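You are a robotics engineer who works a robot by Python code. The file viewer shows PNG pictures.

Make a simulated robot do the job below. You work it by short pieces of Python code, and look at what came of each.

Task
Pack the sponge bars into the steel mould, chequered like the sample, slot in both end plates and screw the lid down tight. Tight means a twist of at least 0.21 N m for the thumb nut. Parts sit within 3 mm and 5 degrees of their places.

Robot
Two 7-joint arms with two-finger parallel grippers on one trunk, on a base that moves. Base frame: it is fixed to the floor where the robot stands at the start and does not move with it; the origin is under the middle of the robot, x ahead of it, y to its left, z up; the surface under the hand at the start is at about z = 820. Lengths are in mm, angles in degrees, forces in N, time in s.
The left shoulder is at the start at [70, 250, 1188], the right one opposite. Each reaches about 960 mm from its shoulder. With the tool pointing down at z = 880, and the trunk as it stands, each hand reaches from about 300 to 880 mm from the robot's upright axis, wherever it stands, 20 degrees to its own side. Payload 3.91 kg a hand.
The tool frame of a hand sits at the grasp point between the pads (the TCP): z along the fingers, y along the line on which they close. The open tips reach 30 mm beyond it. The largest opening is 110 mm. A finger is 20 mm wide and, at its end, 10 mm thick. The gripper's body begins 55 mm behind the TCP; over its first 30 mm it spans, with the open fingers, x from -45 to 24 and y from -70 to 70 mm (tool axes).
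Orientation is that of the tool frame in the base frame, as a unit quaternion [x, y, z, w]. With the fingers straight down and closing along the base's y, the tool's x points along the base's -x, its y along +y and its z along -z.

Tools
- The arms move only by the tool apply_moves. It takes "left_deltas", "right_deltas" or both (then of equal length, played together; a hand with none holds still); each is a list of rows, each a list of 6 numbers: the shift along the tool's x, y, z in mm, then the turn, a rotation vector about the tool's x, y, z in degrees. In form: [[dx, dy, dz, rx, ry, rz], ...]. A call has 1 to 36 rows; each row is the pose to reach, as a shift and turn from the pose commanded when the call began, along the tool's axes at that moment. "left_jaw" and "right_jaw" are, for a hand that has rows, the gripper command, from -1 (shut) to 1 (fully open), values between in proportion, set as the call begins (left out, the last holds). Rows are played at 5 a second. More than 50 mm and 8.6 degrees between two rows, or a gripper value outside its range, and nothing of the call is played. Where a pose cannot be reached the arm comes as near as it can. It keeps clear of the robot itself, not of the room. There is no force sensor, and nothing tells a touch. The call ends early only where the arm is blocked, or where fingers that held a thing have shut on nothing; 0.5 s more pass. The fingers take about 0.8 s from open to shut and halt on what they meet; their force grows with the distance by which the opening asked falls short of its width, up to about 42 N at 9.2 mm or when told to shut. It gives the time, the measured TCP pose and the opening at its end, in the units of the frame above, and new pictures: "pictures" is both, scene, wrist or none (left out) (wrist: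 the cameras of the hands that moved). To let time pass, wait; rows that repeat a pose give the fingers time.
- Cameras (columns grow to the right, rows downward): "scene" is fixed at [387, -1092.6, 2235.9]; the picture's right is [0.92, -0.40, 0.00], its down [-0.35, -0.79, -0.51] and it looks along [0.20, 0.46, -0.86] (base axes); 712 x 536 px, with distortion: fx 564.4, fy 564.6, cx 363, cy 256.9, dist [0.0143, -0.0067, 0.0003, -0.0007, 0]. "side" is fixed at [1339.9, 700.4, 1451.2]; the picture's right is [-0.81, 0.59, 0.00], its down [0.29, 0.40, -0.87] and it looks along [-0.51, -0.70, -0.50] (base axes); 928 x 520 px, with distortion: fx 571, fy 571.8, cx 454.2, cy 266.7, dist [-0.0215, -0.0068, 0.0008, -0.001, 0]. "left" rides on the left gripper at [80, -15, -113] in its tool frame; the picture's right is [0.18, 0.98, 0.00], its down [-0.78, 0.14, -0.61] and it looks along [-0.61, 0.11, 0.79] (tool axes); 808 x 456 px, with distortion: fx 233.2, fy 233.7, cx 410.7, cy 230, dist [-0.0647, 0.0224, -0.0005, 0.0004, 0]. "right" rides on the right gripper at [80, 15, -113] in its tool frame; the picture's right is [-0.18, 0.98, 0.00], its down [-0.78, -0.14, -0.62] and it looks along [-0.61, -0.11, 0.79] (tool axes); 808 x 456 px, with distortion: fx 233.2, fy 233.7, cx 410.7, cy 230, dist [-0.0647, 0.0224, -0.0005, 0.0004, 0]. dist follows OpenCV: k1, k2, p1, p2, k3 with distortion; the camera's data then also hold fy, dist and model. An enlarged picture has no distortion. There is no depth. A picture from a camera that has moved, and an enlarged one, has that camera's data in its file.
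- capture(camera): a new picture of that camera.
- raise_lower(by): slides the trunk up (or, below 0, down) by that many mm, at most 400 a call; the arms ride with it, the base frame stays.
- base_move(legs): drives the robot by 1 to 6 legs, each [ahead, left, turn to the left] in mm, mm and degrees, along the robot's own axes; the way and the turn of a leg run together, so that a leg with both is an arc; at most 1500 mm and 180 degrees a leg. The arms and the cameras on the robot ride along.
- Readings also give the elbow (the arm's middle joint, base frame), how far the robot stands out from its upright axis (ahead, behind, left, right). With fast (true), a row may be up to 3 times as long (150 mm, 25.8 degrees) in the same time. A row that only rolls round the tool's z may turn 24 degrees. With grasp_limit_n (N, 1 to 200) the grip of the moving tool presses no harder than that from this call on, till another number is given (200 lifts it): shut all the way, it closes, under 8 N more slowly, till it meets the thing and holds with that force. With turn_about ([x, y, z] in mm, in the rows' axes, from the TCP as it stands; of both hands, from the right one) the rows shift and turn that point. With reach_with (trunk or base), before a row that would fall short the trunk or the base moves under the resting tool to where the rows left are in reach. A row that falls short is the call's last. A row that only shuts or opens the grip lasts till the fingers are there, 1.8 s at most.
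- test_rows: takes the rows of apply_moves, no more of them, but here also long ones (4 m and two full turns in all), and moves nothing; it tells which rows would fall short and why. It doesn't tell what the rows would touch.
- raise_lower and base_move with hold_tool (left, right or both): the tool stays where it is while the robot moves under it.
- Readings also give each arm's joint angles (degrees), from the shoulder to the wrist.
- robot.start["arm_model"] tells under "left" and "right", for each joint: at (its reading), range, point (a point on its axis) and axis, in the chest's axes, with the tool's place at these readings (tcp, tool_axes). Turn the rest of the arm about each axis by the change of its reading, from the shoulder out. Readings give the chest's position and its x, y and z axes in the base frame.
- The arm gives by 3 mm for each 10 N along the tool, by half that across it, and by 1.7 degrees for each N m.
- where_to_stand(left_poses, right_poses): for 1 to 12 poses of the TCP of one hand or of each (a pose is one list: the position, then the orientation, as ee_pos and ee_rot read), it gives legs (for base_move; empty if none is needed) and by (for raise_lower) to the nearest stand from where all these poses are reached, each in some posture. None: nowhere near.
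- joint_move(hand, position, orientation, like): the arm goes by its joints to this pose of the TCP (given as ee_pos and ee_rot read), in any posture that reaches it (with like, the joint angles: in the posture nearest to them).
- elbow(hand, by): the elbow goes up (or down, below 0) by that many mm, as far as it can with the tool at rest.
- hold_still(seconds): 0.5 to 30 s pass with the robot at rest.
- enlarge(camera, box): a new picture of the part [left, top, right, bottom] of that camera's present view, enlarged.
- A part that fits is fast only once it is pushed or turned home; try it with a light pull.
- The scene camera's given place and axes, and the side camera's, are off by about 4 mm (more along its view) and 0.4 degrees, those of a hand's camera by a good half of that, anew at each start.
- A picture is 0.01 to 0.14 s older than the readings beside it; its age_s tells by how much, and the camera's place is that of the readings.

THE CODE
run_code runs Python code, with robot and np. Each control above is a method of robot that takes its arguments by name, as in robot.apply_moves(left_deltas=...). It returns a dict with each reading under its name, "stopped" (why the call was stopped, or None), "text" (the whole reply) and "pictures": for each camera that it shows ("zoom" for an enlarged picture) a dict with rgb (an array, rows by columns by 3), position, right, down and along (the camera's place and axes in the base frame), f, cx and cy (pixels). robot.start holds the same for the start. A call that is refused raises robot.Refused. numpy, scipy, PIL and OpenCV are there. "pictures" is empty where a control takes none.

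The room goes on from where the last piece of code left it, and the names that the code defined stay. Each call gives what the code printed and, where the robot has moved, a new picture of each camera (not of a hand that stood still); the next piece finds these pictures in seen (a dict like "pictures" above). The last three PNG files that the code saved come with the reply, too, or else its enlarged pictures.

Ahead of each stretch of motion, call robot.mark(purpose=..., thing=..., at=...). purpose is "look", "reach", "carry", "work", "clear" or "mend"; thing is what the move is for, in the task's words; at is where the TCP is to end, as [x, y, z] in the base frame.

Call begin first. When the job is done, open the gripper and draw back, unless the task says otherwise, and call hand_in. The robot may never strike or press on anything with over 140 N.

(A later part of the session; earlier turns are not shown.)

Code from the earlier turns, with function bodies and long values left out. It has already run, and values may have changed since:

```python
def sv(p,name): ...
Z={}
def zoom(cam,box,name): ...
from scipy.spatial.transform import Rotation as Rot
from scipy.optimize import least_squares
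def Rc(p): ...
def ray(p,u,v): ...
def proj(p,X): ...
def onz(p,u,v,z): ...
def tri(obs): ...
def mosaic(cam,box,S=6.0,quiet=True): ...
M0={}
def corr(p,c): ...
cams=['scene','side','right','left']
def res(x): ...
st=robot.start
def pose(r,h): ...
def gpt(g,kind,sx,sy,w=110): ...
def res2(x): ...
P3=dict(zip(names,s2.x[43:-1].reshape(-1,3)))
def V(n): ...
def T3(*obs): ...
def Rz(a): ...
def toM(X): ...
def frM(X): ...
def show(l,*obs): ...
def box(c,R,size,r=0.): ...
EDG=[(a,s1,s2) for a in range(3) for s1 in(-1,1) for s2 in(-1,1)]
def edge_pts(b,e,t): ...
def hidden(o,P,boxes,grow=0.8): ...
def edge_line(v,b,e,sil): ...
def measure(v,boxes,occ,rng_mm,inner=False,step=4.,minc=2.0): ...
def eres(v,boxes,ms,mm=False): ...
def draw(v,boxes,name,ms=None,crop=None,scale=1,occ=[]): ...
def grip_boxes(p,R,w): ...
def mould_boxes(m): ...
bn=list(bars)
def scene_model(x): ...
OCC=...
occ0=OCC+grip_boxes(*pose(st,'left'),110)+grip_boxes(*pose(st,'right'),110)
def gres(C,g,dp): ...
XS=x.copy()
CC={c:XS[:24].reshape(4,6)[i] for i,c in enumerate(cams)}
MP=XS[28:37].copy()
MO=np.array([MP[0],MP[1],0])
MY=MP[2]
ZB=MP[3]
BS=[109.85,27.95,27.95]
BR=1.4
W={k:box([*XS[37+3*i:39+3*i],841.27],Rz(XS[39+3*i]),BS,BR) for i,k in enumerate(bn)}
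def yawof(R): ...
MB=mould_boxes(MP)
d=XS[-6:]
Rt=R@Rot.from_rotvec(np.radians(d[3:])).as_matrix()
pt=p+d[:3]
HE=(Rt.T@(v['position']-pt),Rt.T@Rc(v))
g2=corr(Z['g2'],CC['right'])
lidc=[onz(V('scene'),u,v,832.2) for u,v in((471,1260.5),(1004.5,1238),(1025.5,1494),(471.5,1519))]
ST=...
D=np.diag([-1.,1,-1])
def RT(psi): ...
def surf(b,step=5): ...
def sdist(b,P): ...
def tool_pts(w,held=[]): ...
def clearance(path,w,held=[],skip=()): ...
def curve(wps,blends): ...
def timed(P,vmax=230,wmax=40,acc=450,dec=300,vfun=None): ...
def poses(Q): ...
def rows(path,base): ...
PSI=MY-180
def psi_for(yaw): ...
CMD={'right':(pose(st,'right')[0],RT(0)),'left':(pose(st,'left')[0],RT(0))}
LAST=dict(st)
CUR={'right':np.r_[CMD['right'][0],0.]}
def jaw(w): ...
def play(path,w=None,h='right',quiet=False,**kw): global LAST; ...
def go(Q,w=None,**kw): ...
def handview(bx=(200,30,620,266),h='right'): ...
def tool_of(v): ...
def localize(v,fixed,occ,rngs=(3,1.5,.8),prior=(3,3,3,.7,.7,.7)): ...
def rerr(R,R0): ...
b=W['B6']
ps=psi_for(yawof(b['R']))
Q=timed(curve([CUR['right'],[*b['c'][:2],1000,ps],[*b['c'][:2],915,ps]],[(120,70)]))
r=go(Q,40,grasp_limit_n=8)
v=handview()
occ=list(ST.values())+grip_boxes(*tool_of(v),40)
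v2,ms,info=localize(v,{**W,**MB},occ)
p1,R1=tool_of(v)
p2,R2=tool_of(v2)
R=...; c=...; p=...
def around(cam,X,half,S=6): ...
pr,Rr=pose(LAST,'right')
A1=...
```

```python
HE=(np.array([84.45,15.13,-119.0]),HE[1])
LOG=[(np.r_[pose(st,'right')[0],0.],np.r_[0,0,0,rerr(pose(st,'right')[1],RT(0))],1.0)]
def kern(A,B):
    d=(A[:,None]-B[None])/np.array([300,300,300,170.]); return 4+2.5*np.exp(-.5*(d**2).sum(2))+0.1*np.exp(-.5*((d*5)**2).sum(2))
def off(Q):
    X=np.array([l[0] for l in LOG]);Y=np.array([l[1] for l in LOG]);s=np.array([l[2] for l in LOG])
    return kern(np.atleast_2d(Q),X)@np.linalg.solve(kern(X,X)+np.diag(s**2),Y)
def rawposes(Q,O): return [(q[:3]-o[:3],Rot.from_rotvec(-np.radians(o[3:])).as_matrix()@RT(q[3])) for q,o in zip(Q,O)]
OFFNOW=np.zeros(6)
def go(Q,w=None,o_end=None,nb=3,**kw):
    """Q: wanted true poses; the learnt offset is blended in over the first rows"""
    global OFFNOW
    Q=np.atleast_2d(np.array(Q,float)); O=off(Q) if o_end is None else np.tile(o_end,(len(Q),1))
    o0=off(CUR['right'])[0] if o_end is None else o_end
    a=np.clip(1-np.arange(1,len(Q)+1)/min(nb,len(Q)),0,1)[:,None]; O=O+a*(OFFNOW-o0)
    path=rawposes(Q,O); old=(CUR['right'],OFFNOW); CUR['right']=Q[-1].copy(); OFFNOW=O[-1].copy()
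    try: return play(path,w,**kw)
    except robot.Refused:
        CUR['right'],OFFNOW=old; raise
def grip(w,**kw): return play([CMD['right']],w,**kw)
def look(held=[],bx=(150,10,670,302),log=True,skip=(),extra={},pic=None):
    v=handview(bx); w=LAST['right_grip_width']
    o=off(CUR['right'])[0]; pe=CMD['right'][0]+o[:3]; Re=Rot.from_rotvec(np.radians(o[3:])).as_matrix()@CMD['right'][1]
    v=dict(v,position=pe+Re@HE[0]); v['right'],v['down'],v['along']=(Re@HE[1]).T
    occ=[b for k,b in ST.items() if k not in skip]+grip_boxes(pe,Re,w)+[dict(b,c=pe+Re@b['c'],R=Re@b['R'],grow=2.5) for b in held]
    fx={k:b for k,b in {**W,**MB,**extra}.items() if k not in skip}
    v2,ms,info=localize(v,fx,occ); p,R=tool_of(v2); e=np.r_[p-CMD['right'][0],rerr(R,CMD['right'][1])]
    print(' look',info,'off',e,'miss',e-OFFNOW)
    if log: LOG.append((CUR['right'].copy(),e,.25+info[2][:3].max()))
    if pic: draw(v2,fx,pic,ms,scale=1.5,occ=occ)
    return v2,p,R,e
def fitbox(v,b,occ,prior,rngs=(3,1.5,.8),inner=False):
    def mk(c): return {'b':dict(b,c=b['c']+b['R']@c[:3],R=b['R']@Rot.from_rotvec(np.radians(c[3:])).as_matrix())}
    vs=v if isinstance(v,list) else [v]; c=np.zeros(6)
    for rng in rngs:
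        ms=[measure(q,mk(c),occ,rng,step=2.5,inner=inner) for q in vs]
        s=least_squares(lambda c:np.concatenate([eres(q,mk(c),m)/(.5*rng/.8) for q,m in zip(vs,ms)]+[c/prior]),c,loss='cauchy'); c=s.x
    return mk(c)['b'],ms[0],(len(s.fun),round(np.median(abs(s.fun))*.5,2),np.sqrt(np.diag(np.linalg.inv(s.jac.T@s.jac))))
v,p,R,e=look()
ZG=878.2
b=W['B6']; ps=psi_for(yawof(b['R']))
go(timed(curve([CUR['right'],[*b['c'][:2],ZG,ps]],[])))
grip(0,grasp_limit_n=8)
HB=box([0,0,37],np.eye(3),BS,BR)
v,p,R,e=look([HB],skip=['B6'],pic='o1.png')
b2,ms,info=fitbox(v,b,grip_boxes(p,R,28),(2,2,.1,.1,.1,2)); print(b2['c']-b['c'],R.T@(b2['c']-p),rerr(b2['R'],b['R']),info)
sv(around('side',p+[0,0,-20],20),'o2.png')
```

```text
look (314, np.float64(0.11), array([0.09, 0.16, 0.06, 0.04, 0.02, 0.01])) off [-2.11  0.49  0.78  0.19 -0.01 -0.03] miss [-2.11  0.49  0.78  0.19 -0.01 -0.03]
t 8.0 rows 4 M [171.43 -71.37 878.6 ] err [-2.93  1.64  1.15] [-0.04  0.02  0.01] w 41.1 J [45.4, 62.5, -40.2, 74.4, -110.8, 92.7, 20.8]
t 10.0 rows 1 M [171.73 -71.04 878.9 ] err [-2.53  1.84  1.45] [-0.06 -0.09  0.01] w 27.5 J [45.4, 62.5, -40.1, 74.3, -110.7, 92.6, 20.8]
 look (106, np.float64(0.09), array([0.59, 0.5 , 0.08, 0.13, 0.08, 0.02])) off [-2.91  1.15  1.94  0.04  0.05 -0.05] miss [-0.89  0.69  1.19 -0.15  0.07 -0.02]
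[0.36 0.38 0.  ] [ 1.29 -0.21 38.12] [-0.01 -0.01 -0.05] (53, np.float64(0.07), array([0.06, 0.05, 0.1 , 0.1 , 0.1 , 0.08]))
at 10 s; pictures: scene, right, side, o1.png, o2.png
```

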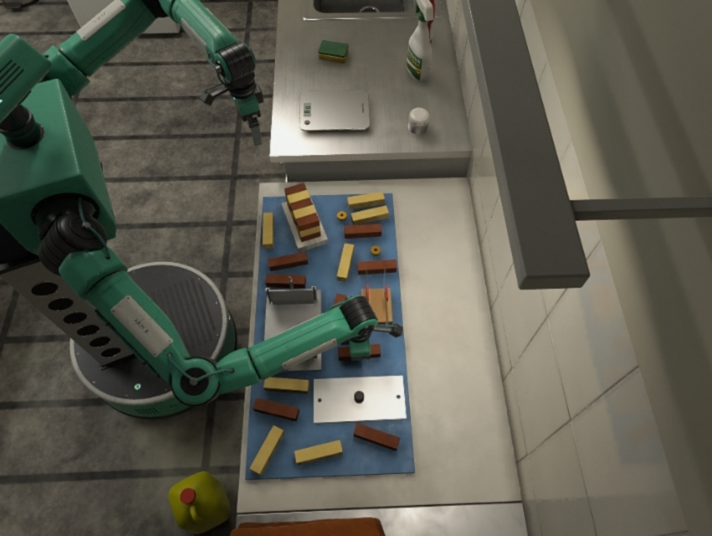

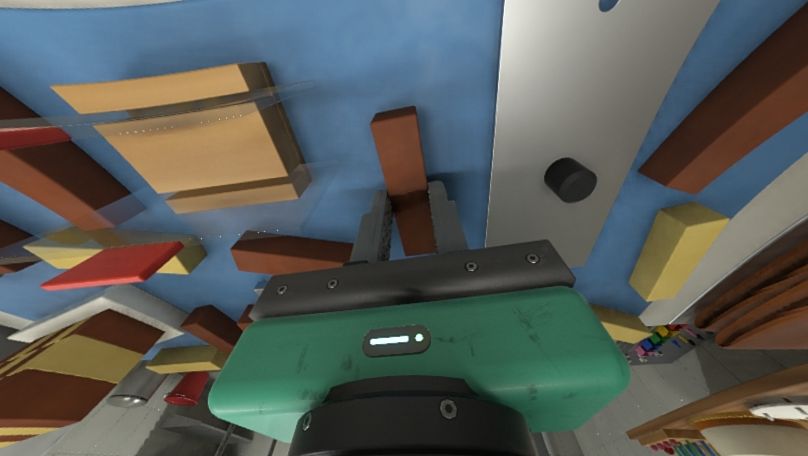

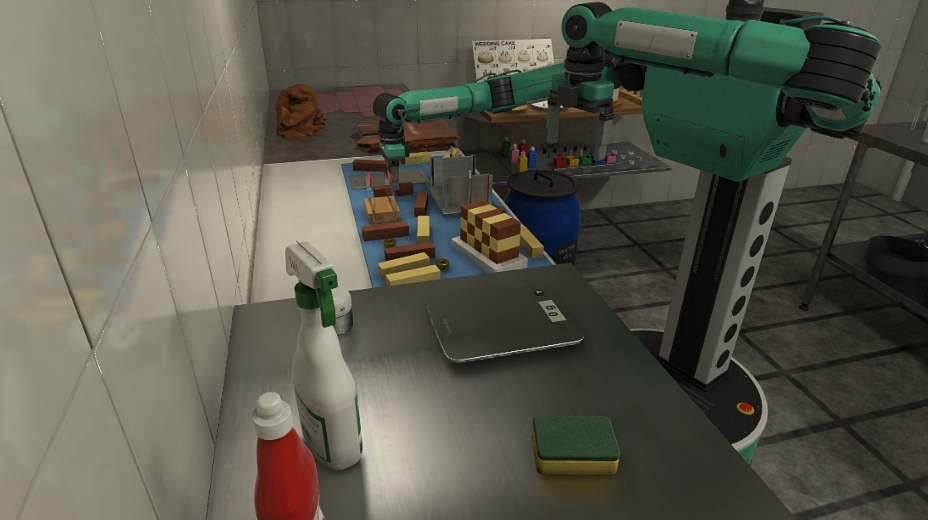

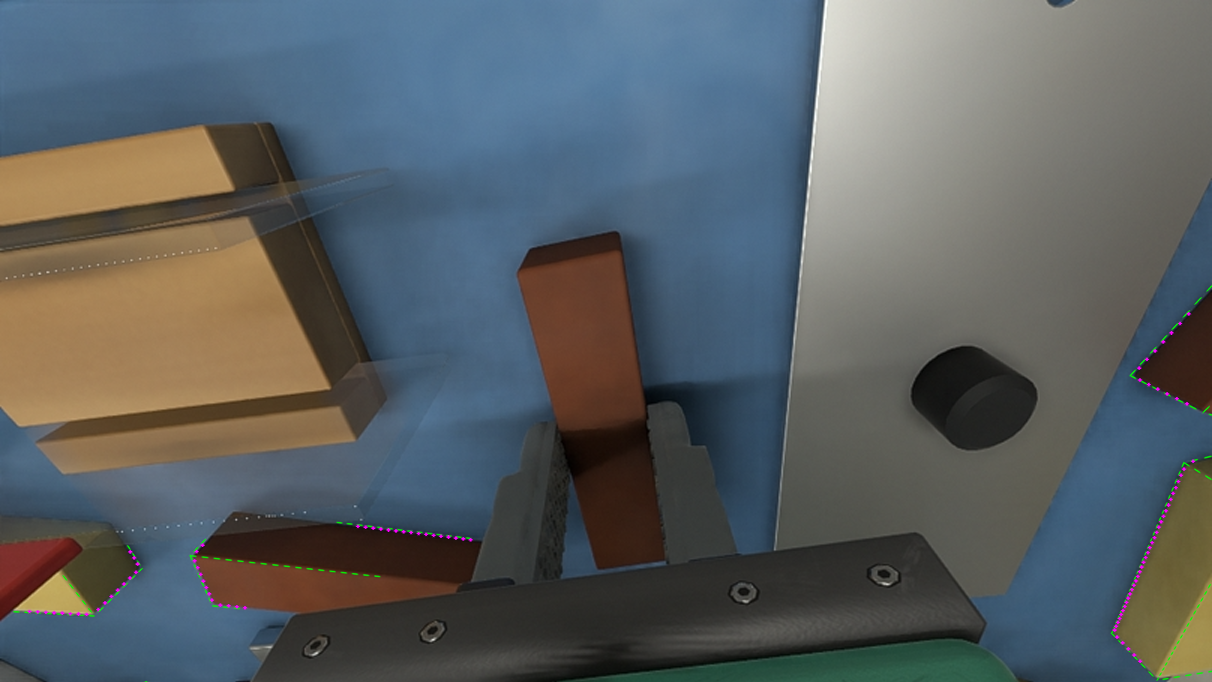

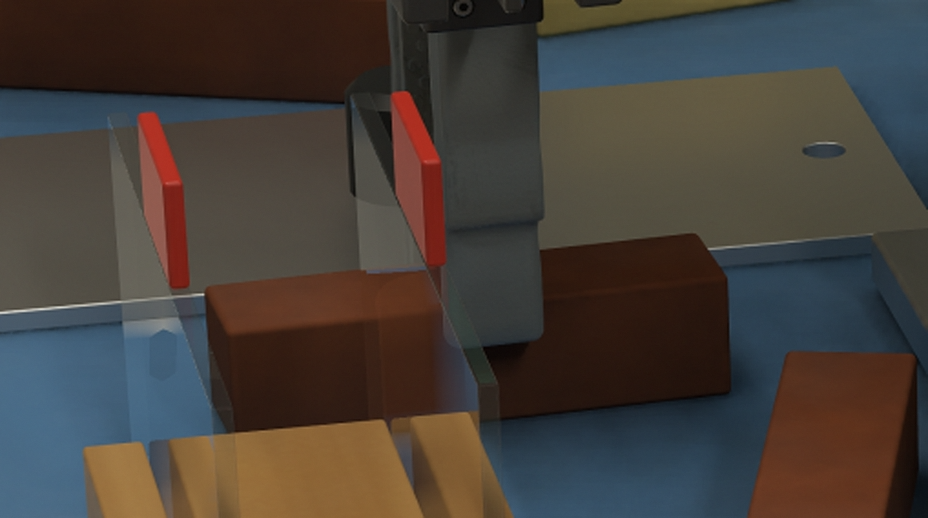

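```python
def arcpath(a,b,zt,tail=[],lo_a=12,lo_b=12,tb=[]):
    a=np.array(a,float);b=np.array(b,float); L=np.linalg.norm((b-a)[:2])
    w=[a,[a[0],a[1],zt,a[3]],[b[0],b[1],zt,b[3]],b]+list(tail)
    return curve(w,[(max(2,zt-a[2]-lo_a),L/2),(L/2,max(2,zt-b[2]-lo_b))]+list(tb))
def plan(a,b,w,held=[],skip=(),want=12,lo_a=12,lo_b=12,verbose=True):
    """lowest smooth arc that keeps the wanted clearance (or what the straight ends allow)"""
    a=np.array(a,float);b=np.array(b,float)
    ends=dict(clearance(poses([q+[0,0,z,0] for q in(a,b) for z in range(0,130,6)]),w,held,skip)); best=None
    for zt in np.arange(max(a[2]+lo_a,b[2]+lo_b)+25,1110,12):
        for f in(0,.3,.55):
            P=arcpath(a,b,zt,lo_a=max(lo_a,f*(zt-a[2])),lo_b=max(lo_b,f*(zt-b[2])))
            s=np.r_[0,np.cumsum(np.linalg.norm(np.diff(P,axis=0),axis=1))]; S=P[np.searchsorted(s,np.arange(0,s[-1],8))]
            c=clearance(poses(S),w,held,skip)
            if all(d>=min(want,ends.get(k,(99,))[0]-.5) for k,(d,i) in c):
                if verbose: print(' arc',round(zt),f,c[:4])
                return P
    raise RuntimeError('no path')
def slow_ends(a,b,za=15,zb=15,v=70):
    def f(q):
        return min(v+8*max(0,np.linalg.norm(q[:3]-a[:3])-za),v+8*max(0,np.linalg.norm(q[:3]-b[:3])-zb))
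    return f
def travel(b,w=None,held=[],skip=(),za=10,zb=10,**kw):
    a=CUR['right']; b=np.array(b,float); P=plan(a,b,w or LAST['right_grip_width'],held,skip,**kw)
    Q=timed(P,vfun=slow_ends(a,b,za,zb)); t=robot.test_rows(right_deltas=rows(rawposes(Q,off(Q)),CMD['right']))['text']
    if not t.startswith('every row'): raise RuntimeError(t)
    return go(Q,w)
def inhand(p,R,b): return dict(b,c=R.T@(b['c']-p),R=R.T@b['R'])
def inworld(p,R,h): return dict(h,c=p+R@h['c'],R=R@h['R'])
def relM(b):
    R=Rz(MY).T@b['R']
    if R[2,2]<0: R=R@np.diag([1,-1,-1.])
    if R[0,0]<0: R=R@np.diag([-1,-1,1.])
    return np.r_[toM(b['c']),np.degrees(Rot.from_matrix(R).as_rotvec())]
def tcp_for(u,vv,zc,H): return np.r_[frM([u,vv,zc])-RT(PSI)@H['c'],PSI]
HB=inhand(p,R,b2); del W['B6']
ZC=[ZB+14,ZB+42,ZB+70]
tg=tcp_for(0,35,ZC[0],HB)
robot.mark(purpose='carry',thing='brown sponge bar',at=tg[:3].round(1).tolist())
travel(tg+[0,0,12,0],held=[HB])
v,p,R,e=look([HB])
b2,ms,info=fitbox(v,inworld(p,R,HB),grip_boxes(p,R,28),(2,2,2,2,2,2),inner=True); print(relM(b2),inhand(p,R,b2)['c'],info)
draw(v,{**W,**MB,'b':b2},'o1.png',ms,scale=1.5,occ=grip_boxes(p,R,28));
```

```text
arc 990 0 [('w1', (10.3, 41)), ('pl1', (12.6, 14)), ('base', (14.6, 41)), ('studA', (15.0, 41))]
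t 12.7 rows 11 M [ -0.56  34.42 905.5 ] err [-1.22 -0.12  1.37] [-0.1  -0.09  0.04] w 27.5 J [33.5, 73.7, -39.2, 114.7, -104.6, 91.5, 55.7]
 look (749, np.float64(0.35), array([0.06, 0.08, 0.03, 0.03, 0.01, 0.01])) off [-2.11 -0.19  1.43 -0.03 -0.13 -0.03] miss [-0.34 -0.69  0.62 -0.17 -0.12  0.  ]
[  0.05  34.2  866.91  -0.62   0.48   0.11] [ 1.29 -0.25 38.66] (82, np.float64(0.06), array([0.2 , 0.15, 1.2 , 0.59, 0.21, 0.08]))
at 13 s; pictures: scene, right, side, o1.png
```

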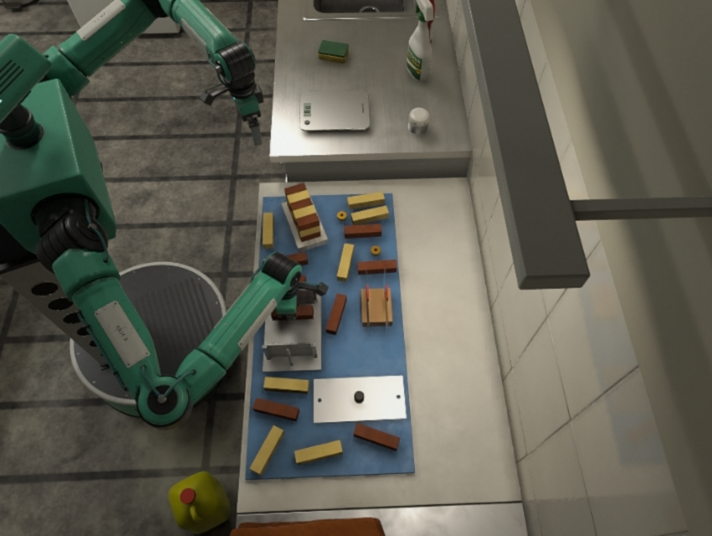

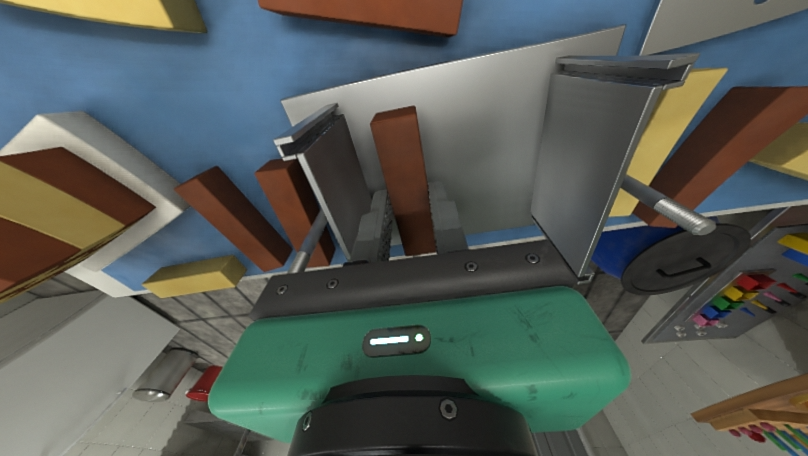

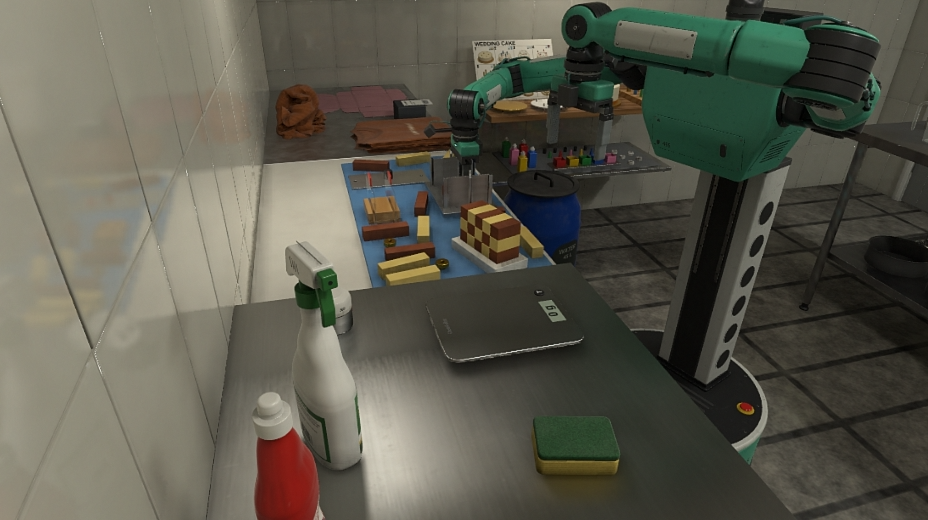

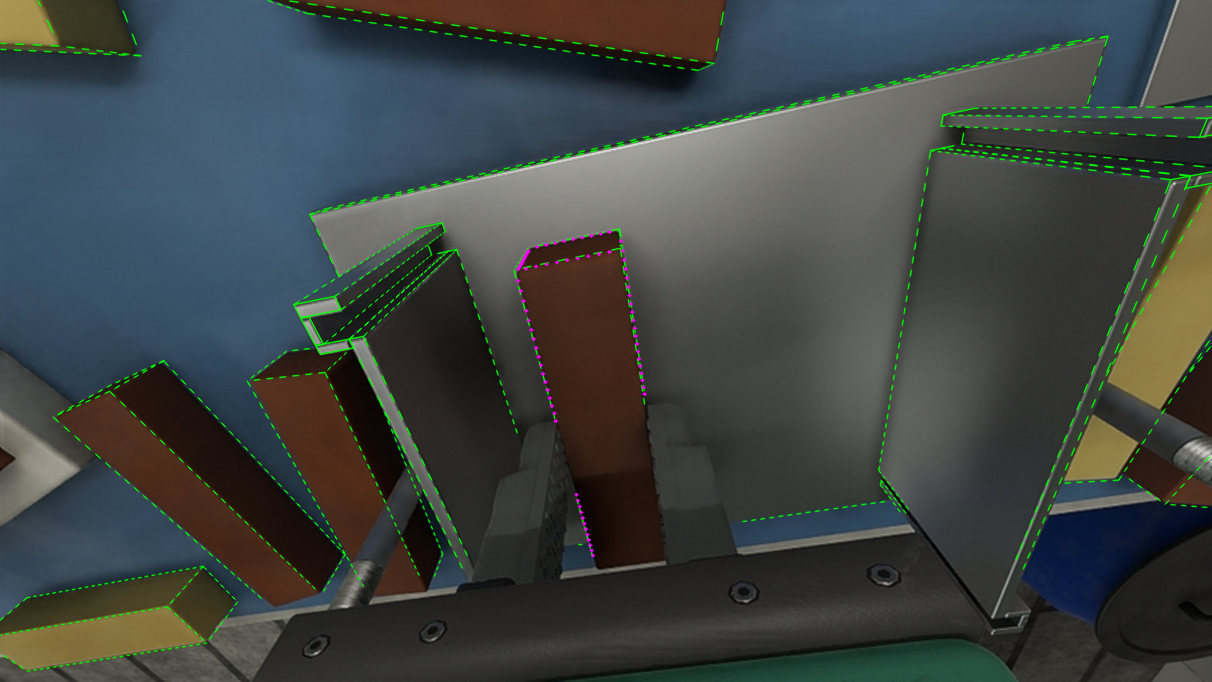

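```python
MV=[dict(v,**{k:x for k,x in mosaic('right',[250,20,730,300],S=3).items() if k in('rgb','f','cx','cy')},w=27.5,held=b2)]
go([tg+[0,0,5,0],tg+[0,0,.2,0]],o_end=e,nb=1)
robot.mark(purpose='clear',thing='brown sponge bar',at=tg[:3].round(1).tolist())
grip(39)
def settle(name,guess,others=[],pic=None):
    """after letting go: locate the hand, then the bar (and bars that it pushed)"""
    for k,g in [(name,guess)]+others: W[k]=box(frM(g),Rz(MY),BS,BR)
    ks=[name]+[k for k,g in others]
    v,p,R,e=look([inhand(CUR['right'][:3],RT(CUR['right'][3]),W[k]) for k in ks],skip=ks); allms=[]
    gb=grip_boxes(p,R,LAST['right_grip_width'])
    for k in ks:
        b2,ms,info=fitbox(v,W[k],gb+list(MB.values())+[b for kk,b in W.items() if kk!=k],(2,2,.15,.3,.2,2),rngs=(2,1.2,.7),inner=True); W[k]=b2; allms+=ms
        print(' placed',k,relM(b2),info[:2])
    if pic: draw(v,{**W,**MB},pic,allms,scale=1.5,occ=gb)
settle('B6',[0,35,ZC[0]],pic='o1.png')
NAME={'B':'brown sponge bar','Y':'yellow sponge bar'}
def pick(k,dx=0,ps=None,w=39):
    global HB
    b=W[k]; ps=psi_for(yawof(b['R'])) if ps is None else ps
    tg=np.r_[b['c'][:2]+(RT(ps)@[dx,0,0])[:2],ZG,ps]
    robot.mark(purpose='reach',thing=NAME[k[0]],at=tg[:3].round(1).tolist())
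    travel(tg,w,lo_b=20)
    v,p,R,e=look(); h=inhand(p,R,b); print(' bar in hand',h['c'])
    if abs(h['c'][2]-37)>1.8 or abs(h['c'][1])>3:
        go([tg],o_end=e,nb=1); v,p,R,e=look(); h=inhand(p,R,b); print(' bar in hand',h['c'])
    grip(0,grasp_limit_n=8)
    if not 25<LAST['right_grip_width']<29.5: raise RuntimeError('grip')
    HB=box([h['c'][0],-.2,h['c'][2]],np.eye(3),BS,BR); del W[k]
pick('Y7')
```

```text
t 13.3 rows 2 M [ -0.81  35.61 893.6 ] err [-1.36  0.39  1.89] [-0.28 -0.2   0.04] w 27.5 J [32.7, 73.1, -39.8, 114.1, -105.8, 90.5, 55.6]
t 13.9 rows 1 M [ -0.54  35.18 893.4 ] err [-1.26 -0.11  1.69] [-0.25 -0.09 -0.07] w 39.7 J [32.7, 73.1, -39.8, 114.0, -105.7, 90.5, 55.5]
 look (629, np.float64(0.42), array([0.08, 0.09, 0.03, 0.03, 0.02, 0.01])) off [-1.33 -0.68  0.93 -0.07 -0.3  -0.03] miss [ 0.77 -0.48 -0.5  -0.04 -0.17 -0.  ]
 placed B6 [  0.89  35.11 854.82  -0.13   0.62   0.13] (72, np.float64(0.11))
 arc 1002 0 [('studA', (0.7, 0)), ('w1', (4.5, 0)), ('B6', (5.2, 0)), ('Y7', (5.5, 61))]
t 17.4 rows 15 M [  70.05 -315.9   878.7 ] err [0.13 2.26 1.31] [0.14 0.2  0.06] w 39.7 J [25.3, 91.7, -46.0, 72.1, -82.0, 70.6, -9.9]
 look (184, np.float64(0.13), array([0.16, 0.39, 0.23, 0.09, 0.06, 0.05])) off [-2.07  2.18  1.2   0.07  0.32  0.03] miss [-0.36  1.76  0.39 -0.05  0.34  0.06]
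 bar in hand [ 0.89  1.59 37.32]
t 18.5 rows 1 M [  70.22 -316.05  878.6 ] err [0.23 2.06 1.21] [0.24 0.08 0.06] w 27.4 J [25.2, 91.5, -46.0, 71.9, -81.9, 70.7, -10.0]
at 19 s; pictures: scene, right, side, o1.png
```

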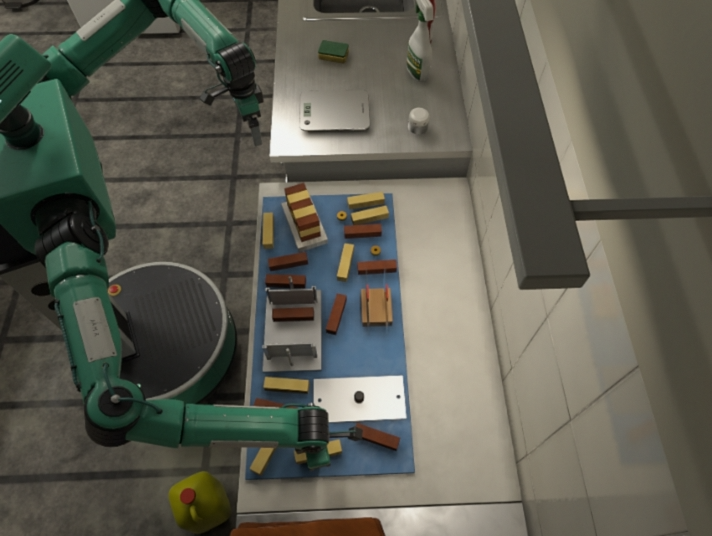

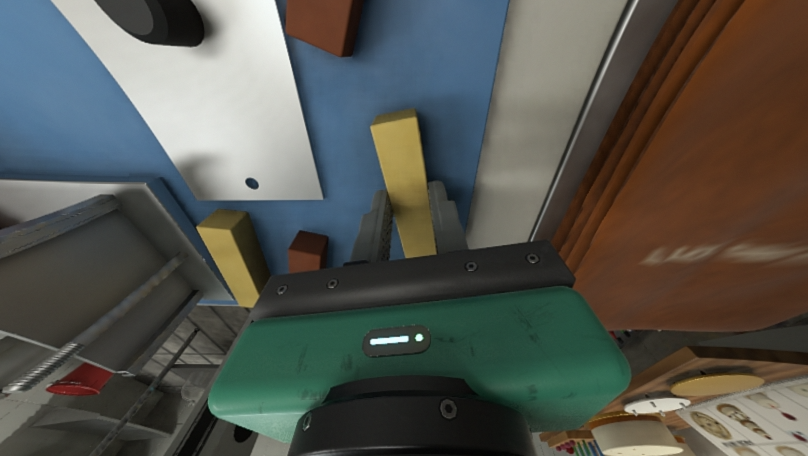

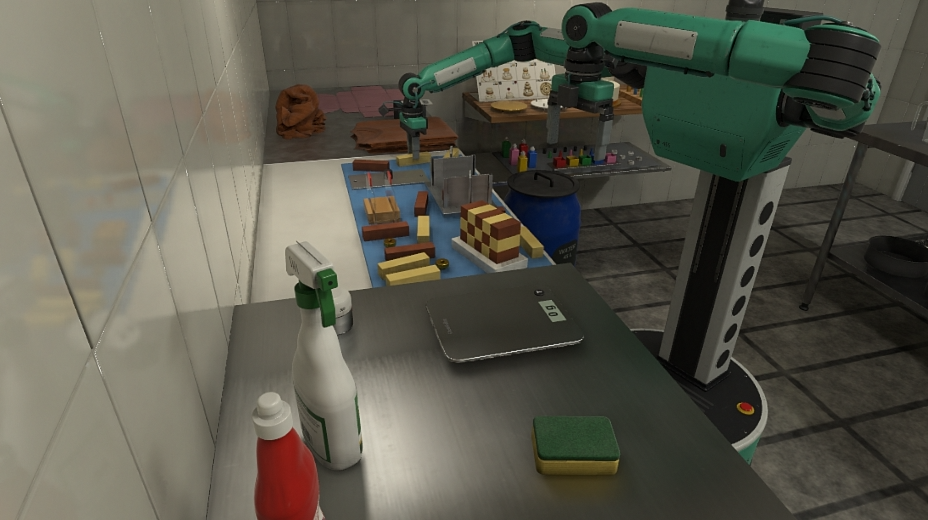

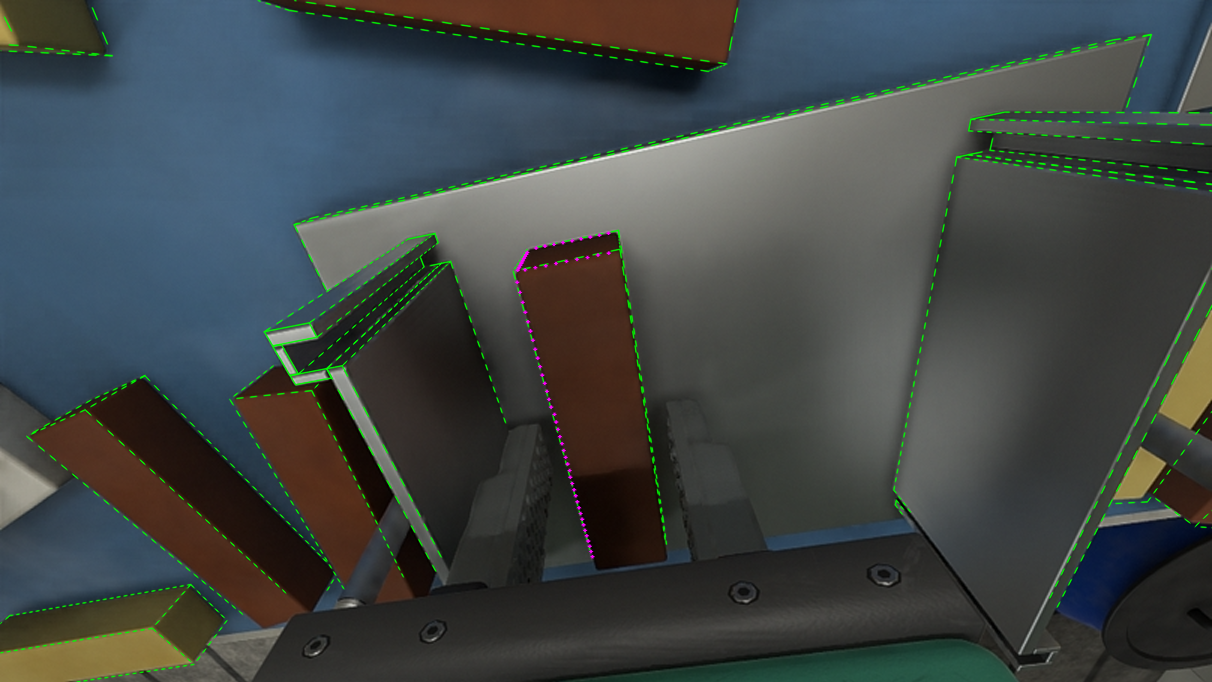

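```python
def mould_boxes(m):
    cx,cy,yaw,zb,zt,wi,wl,ba,bb,wt,g,pt,pv0,pv1,bt,gv=m; R=Rz(yaw); o=np.array([cx,cy,0]); B={}
    B['base']=box(o+[0,0,zb-bt/2],R,[2*ba,2*bb,bt],.8)
    zc=(zb+zt)/2;H=zt-zb
    for s in(-1,1):
        B['w%d'%s]=box(o+R@[0,s*(wi+wt/2),zc],R,[2*wl,wt,H],.3); B['w%d'%s]['inner']=True
        for t in(-1,1):
            B['po%d%d'%(s,t)]=box(o+R@[t*(wl+g+pt/2),s*(pv0+pv1)/2,zc],R,[pt,pv1-pv0,H],.3)
            B['pb%d%d'%(s,t)]=box(o+R@[t*(wl+g/2),s*(gv+pv1)/2,zc],R,[g,pv1-gv,H],.3)
            B['pi%d%d'%(s,t)]=box(o+R@[t*(wl-1),s*(wi+wt+pv1)/2,zc],R,[2,pv1-wi-wt,H],.3)
    return B
m=np.r_[MP,3,5.5,2.5,74.6,83,12,81.3]; c=np.zeros(6)
W0={k:box([*XS[37+3*i:39+3*i],841.27],Rz(XS[39+3*i]),BS,BR) for i,k in enumerate(bn)}
W1={k:b for k,b in W0.items() if k!='B6'}
q=MV[0]; oc=list(ST.values())+grip_boxes(*tool_of(q),28)+[q['held']]
for rng in(1.5,1,.7):
    B=mould_boxes(m); keep=lambda ms:[x for x in ms if x[0][0]!='p' or x[0][1]=='o']
    ms0=[keep(measure(V(cn),B,occ0+list(W0.values())+[ST['studA'],ST['studB']],rng*1.2,step=4)) for cn in cams]
    ms1=keep(measure(corr(q,c),{**W1,**B},oc,rng,step=3))
    def f(x):
        B=mould_boxes(x[:16]); return np.concatenate([eres(V(cn),B,a)/.8 for cn,a in zip(cams,ms0)]+[eres(corr(q,x[16:]),{**W1,**B},ms1)/.5,(x[:16]-m)/.5])
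    s=least_squares(f,np.r_[m,c],loss='cauchy',x_scale='jac',max_nfev=15); m,c=s.x[:16],s.x[16:]; print(m,c,np.median(abs(s.fun)))
B=mould_boxes(m)
for x in ms1:
    r=eres(corr(q,c),{**W1,**B},[x],mm=True)
    if len(r)>5 and abs(np.median(r))>.15: print(x[0],x[1],x[2],len(r),round(np.median(r),2),round(np.std(r),2))
draw(corr(q,c),{**W1,**B},'o1.png',ms1,occ=oc); sv(q,'o2.png')
```

```text
[ 460.35 -472.64  -21.5   841.46  922.63   72.58   57.08   74.02  113.91    3.68    5.42    2.52   74.3    83.27   13.61   81.3 ] [-0.97 -0.33 -0.3  -0.07  0.18  0.06] 0.6219949783637979
[ 460.35 -472.64  -21.5   841.51  922.68   72.57   57.07   73.98  113.89    3.71    5.41    2.52   74.32   83.28   13.78   81.3 ] [-0.97 -0.27 -0.29 -0.06  0.18  0.06] 0.5748332112046839
[ 460.35 -472.64  -21.5   841.55  922.69   72.56   57.09   73.95  113.87    3.72    5.4     2.52   74.31   83.27   13.91   81.3 ] [-0.97 -0.29 -0.3  -0.06  0.18  0.06] 0.5737449357426527
B7 (0, 1, -1) True 18 -0.21 0.02
base (1, 1, -1) True 74 -0.6 0.02
w-1 (2, -1, 1) True 9 -0.23 0.02
po-1-1 (2, -1, 1) True 6 -0.3 0.02
w1 (0, -1, 1) False 20 -0.46 0.03
at 19 s; pictures: o1.png, o2.png
```

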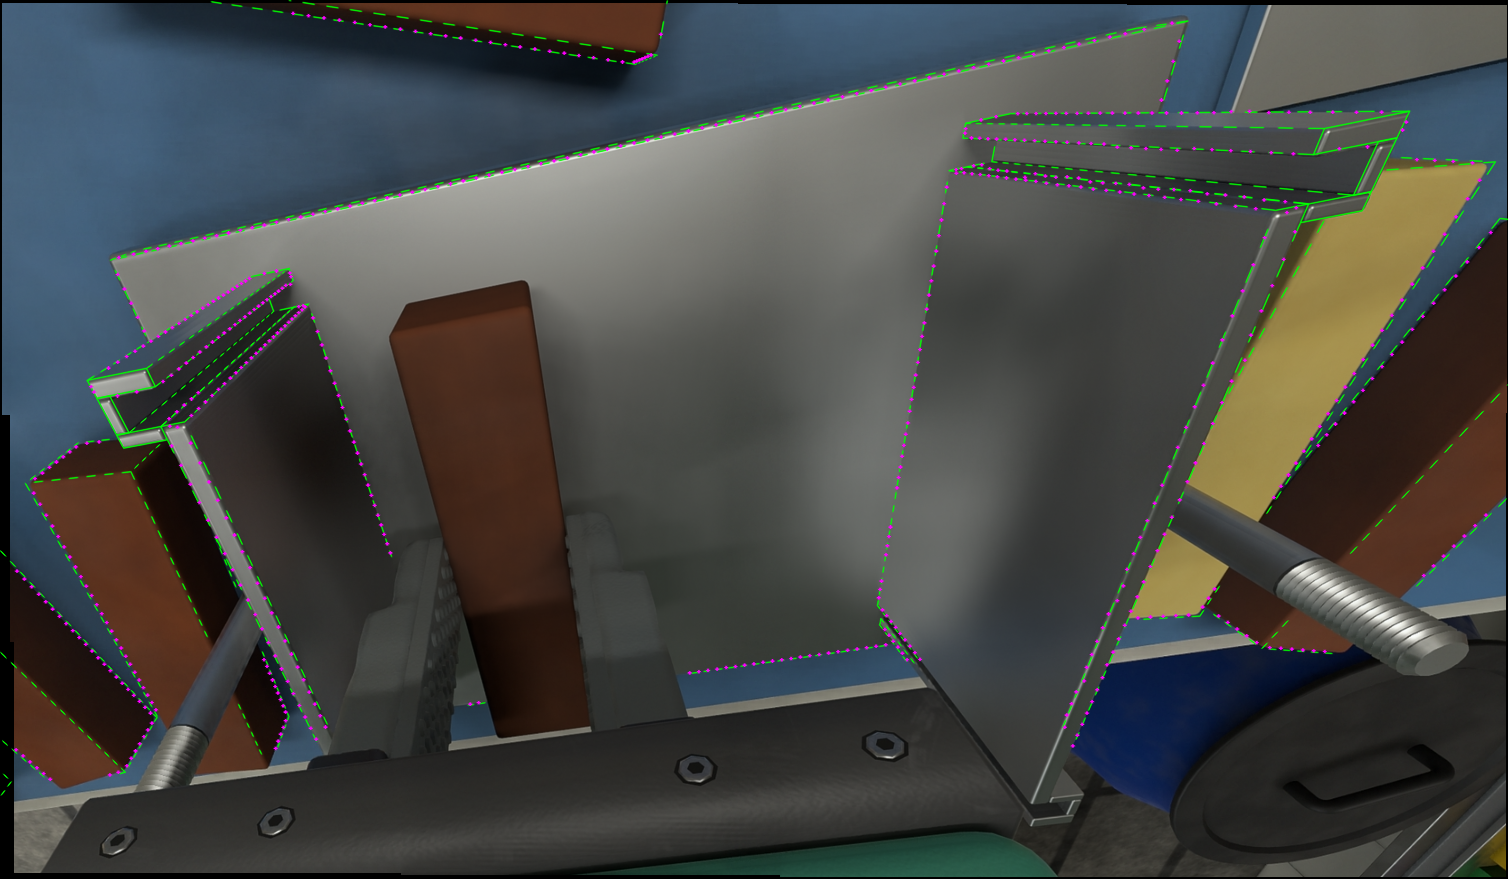

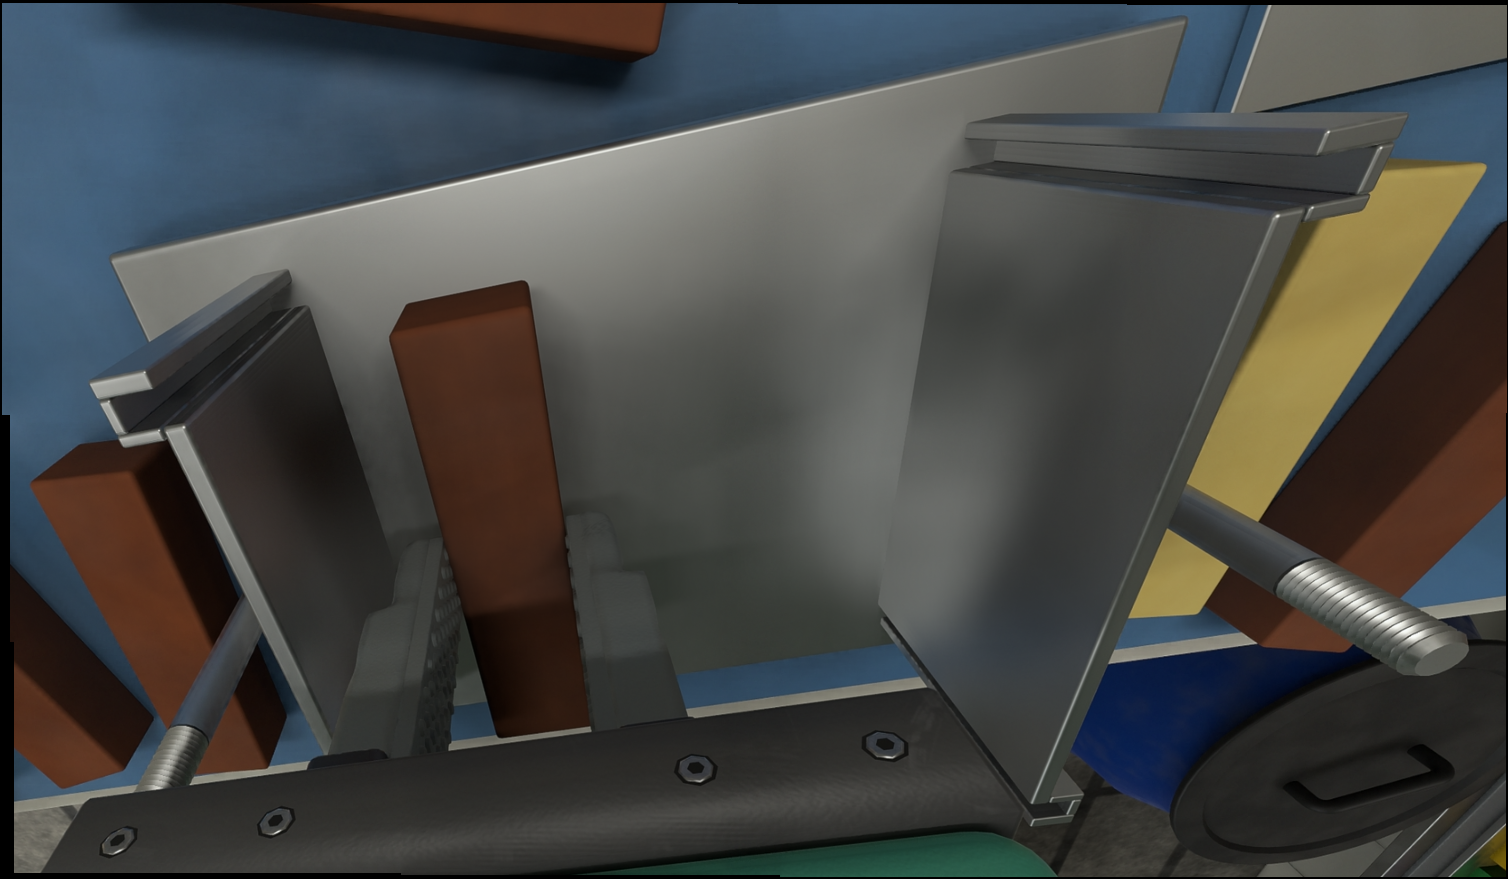

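```python
_mb=mould_boxes
def mould_boxes2(m):
    B=_mb(m)
    for s in(-1,1): B['w%d'%s]['r']=.7; B['w%d'%s]['inner']=False
    B['base']['edges']=[e for e in EDG if e[:2]!=(1,1)]
    return B
for rng in(1.2,.7):
    B=mould_boxes2(m)
    ms0=[keep(measure(V(cn),B,occ0+list(W0.values())+[ST['studA'],ST['studB']],rng*1.2,step=4)) for cn in cams]
    ms1=keep(measure(corr(q,c),{**W1,**B},oc,rng,step=3))
    def f(x):
        B=mould_boxes2(x[:16]); return np.concatenate([eres(V(cn),B,a)/.8 for cn,a in zip(cams,ms0)]+[eres(corr(q,x[16:]),{**W1,**B},ms1)/.5,(x[:16]-m)/.5])
    s=least_squares(f,np.r_[m,c],loss='cauchy',x_scale='jac',max_nfev=15); m,c=s.x[:16],s.x[16:]; print(m,c,np.median(abs(s.fun)))
MP=m.copy(); MB=mould_boxes2(MP); MO=np.array([MP[0],MP[1],0]); MY=MP[2]; PSI=MY-180; ZB=841.4; ZC=[ZB+14,ZB+42,ZB+70]
def fixed_views(X,half=(26,30)):
    return [corr(around(cn,X,h),CC[cn]) for cn,h in zip(('scene','side'),half)]
vs=fixed_views(frM([0,0,870]),(42,42))
b2,ms,info=fitbox(vs,box(frM([0,35,ZC[0]]),Rz(MY),BS,BR),list(MB.values())+list(ST.values()),(2,2,.1,.1,.1,2),rngs=(2,1.2)); print(relM(b2),info); W['B6']=b2
pp,RR=tool_of(corr(q,c)); print(toM(pp),rerr(RR,RT(PSI)))
d_=np.r_[pp-tool_of(q)[0],rerr(RR,tool_of(q)[1])]
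for i in(3,4): LOG[i]=(LOG[i][0],LOG[i][1]+d_,.6)
def hover(k,u,vv,zc,pic='o1.png'):
    global HB
    tg=tcp_for(u,vv,zc,HB); travel(tg,held=[HB])
    return held_look(pic)
def held_look(pic='o1.png'):
    global HB,E_
    v,p,R,e=look([HB]); gb=grip_boxes(p,R,28)
    b2,ms,info=fitbox(v,inworld(p,R,HB),gb,(2,.5,.4,.4,2,.5),inner=True); HB=inhand(p,R,b2); print(' held',relM(b2),HB['c'],info[:2])
    if pic: draw(v,{**W,**MB,'b':b2},pic,ms,scale=1.5,occ=gb)
    E_=e; return e
robot.mark(purpose='carry',thing='yellow sponge bar',at=tcp_for(0,29.8,ZC[0]+8,HB)[:3].round(1).tolist())
hover('Y7',0,2,ZC[0]+10)
```

```text
[ 460.5  -472.72  -21.5   841.28  922.79   72.46   56.9    74.48  113.98    3.88    5.47    2.54   74.41   83.36   12.95   81.3 ] [-1.07 -0.58 -0.33 -0.14  0.21  0.07] 0.31096907613315494
[ 460.5  -472.73  -21.49  841.27  922.77   72.46   56.92   74.5   113.99    3.9     5.46    2.53   74.39   83.39   12.88   81.3 ] [-1.09 -0.57 -0.33 -0.13  0.21  0.08] 0.2958376969658616
[  0.83  35.49 855.37   0.05  -0.    -0.08] (136, np.float64(0.09), array([0.05, 0.06, 0.11, 0.13, 0.1 , 0.09]))
[ -1.11  34.52 905.67] [-0.28  0.11  0.04]
 arc 1024 0 [('B6', (4.4, 61)), ('base', (11.2, 61)), ('studB', (15.8, 42)), ('w-1', (29.2, 47))]
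t 21.9 rows 15 M [  0.58   3.7  903.3 ] err [0.76 1.29 1.8 ] [ 0.22 -0.16  0.09] w 27.3 J [27.7, 78.0, -35.1, 113.8, -102.4, 87.7, 51.7]
 look (600, np.float64(0.13), array([0.06, 0.06, 0.02, 0.02, 0.01, 0.01])) off [-0.53  0.41  2.56  0.21  0.13  0.03] miss [0.77 0.34 1.34 0.31 0.11 0.01]
 held [ -0.4    2.78 866.77   0.03   1.     0.02] [ 0.04 -0.22 37.29] (61, np.float64(0.08))
at 22 s; pictures: scene, right, side, o1.png
```

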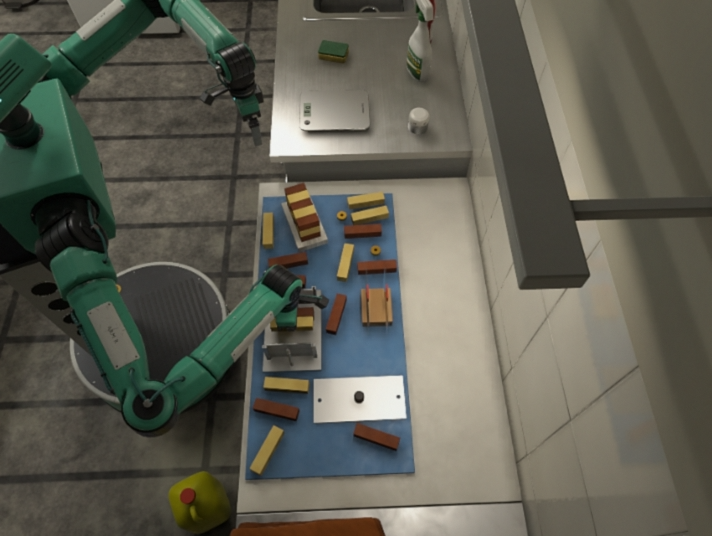

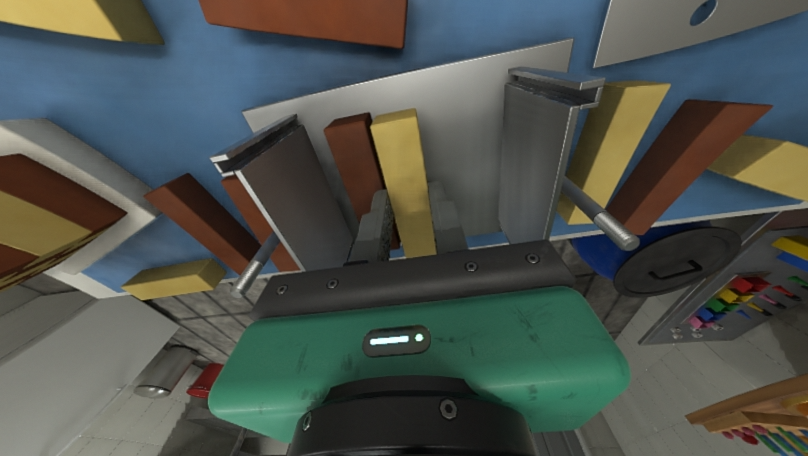

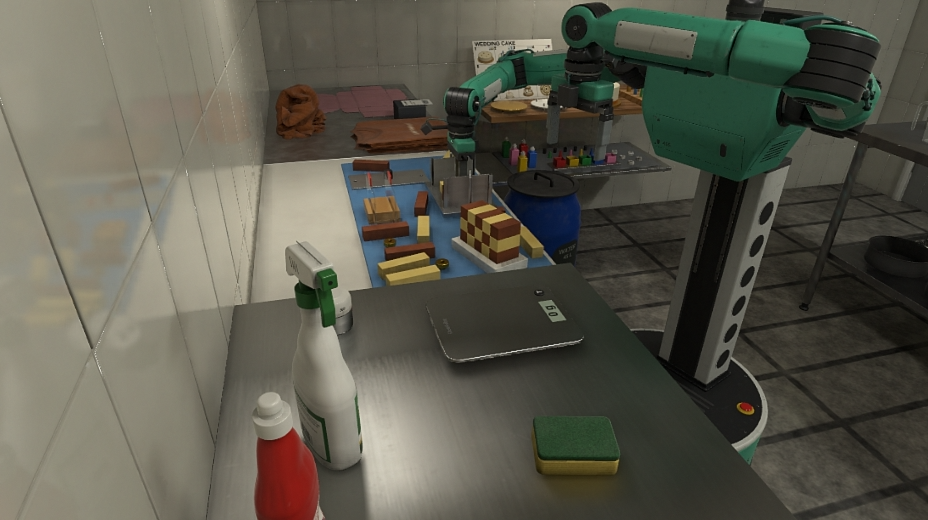

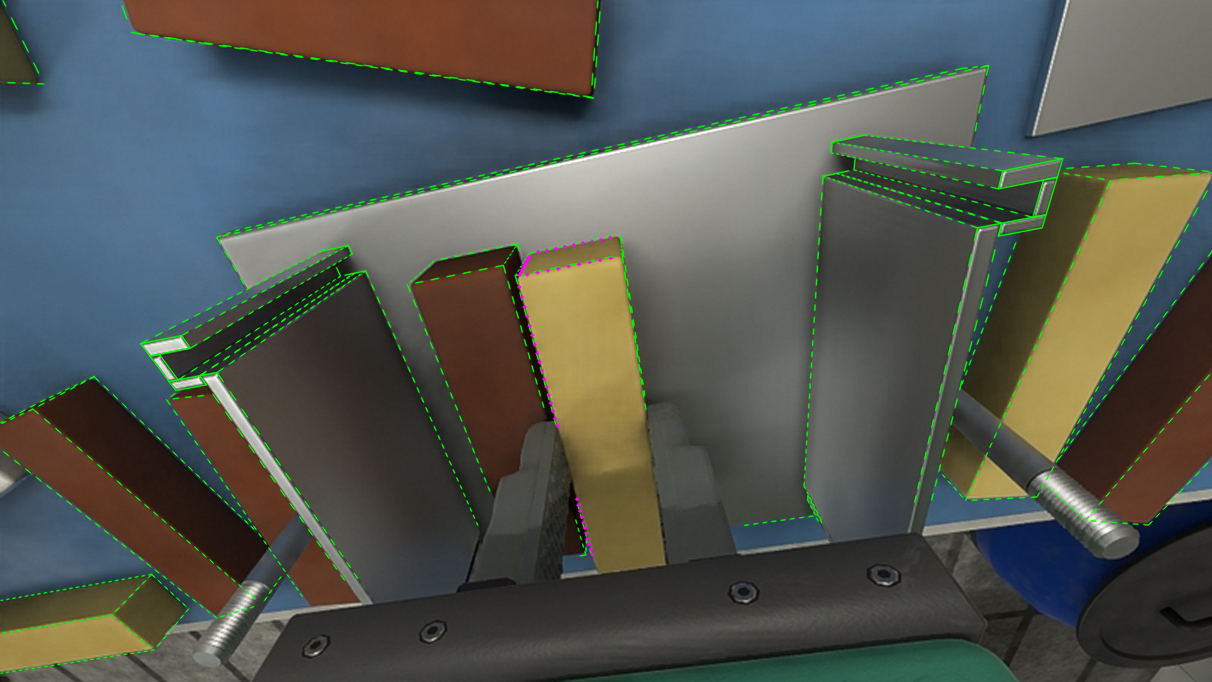

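```python
ZB=841.3; ZC=[ZB+14,ZB+42,ZB+70]
HB=box([.5,-.2,37.3],np.eye(3),BS,BR)
def rel_tcp(u,vv,L,gap=1.4):
    t=tcp_for(u,vv,0,HB); t[2]=ZC[L]+14+30+gap; return t
def slide(L,sgn,vend=29.8):
    a=CUR['right'].copy(); t=rel_tcp(0,sgn*vend,L); v0=toM(a[:3])[1]
    Q=timed(curve([a,rel_tcp(0,v0+sgn*3,L),t],[(2,2)]),vmax=45,acc=150,dec=100)
    go(Q,o_end=E_,nb=1)
slide(0,1)
v,p,R,e=look([HB],skip=['B6']); print(relM(inworld(p,R,HB)))
robot.mark(purpose='clear',thing='yellow sponge bar',at=CUR['right'][:3].round(1).tolist())
grip(36)
def settle(name,guess,others=[],pic=None):
    for k,g in [(name,guess)]+others: W[k]=box(frM(g),Rz(MY),BS,BR)
    ks=[name]+[k for k,g in others]
    v,p,R,e=look([inhand(CUR['right'][:3],RT(CUR['right'][3]),W[k]) for k in ks],skip=ks); allms=[]
    gb=grip_boxes(p,R,LAST['right_grip_width'])
    z=robot.enlarge(camera='right',box=[265,85,555,248])['pictures']['zoom']; v=dict(v,**{k:z[k] for k in('rgb','f','cx','cy')})
    for k in ks:
        b2,ms,info=fitbox(v,W[k],gb+list(MB.values())+[dict(b,grow=0) for kk,b in W.items() if kk!=k],(2,2,.01,.01,.01,2),rngs=(2,1.2,.7),inner=True); W[k]=b2; allms+=ms
        print(' placed',k,relM(b2),info[:2])
    if pic: draw(v,{},pic,allms,scale=1.5)
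settle('Y7',[0,29.8,ZC[0]],[('B6',[.8,57.8,ZC[0]])],pic='o1.png')
```

```text
t 23.3 rows 6 M [  0.52  29.25 901.5 ] err [ 0.28 -0.29  3.36] [-0.08 -0.17 -0.04] w 27.3 J [30.1, 73.3, -36.1, 114.4, -105.7, 91.3, 54.8]
 look (526, np.float64(0.15), array([0.06, 0.07, 0.02, 0.02, 0.01, 0.01])) off [-0.64  0.15  1.74 -0.03  0.    0.05] miss [-0.11 -0.26 -0.82 -0.24 -0.13  0.02]
[  0.13  29.41 862.58  -0.18  -0.21   0.02]
t 23.9 rows 1 M [  0.81  29.04 901.4 ] err [ 0.48 -0.59  3.26] [-0.08 -0.17 -0.04] w 36.6 J [30.1, 73.3, -36.1, 114.3, -105.6, 91.3, 54.7]
 look (517, np.float64(0.14), array([0.06, 0.07, 0.02, 0.02, 0.01, 0.01])) off [-0.19  0.28  1.65  0.08  0.09  0.06] miss [ 0.34 -0.13 -0.91 -0.13 -0.04  0.02]
 placed Y7 [ -0.33  29.81 855.3    0.     0.    -0.01] (71, np.float64(0.1))
 placed B6 [  1.07  57.2  855.3    0.     0.    -0.02] (97, np.float64(0.2))
at 24 s; pictures: scene, right, side, o1.png
```

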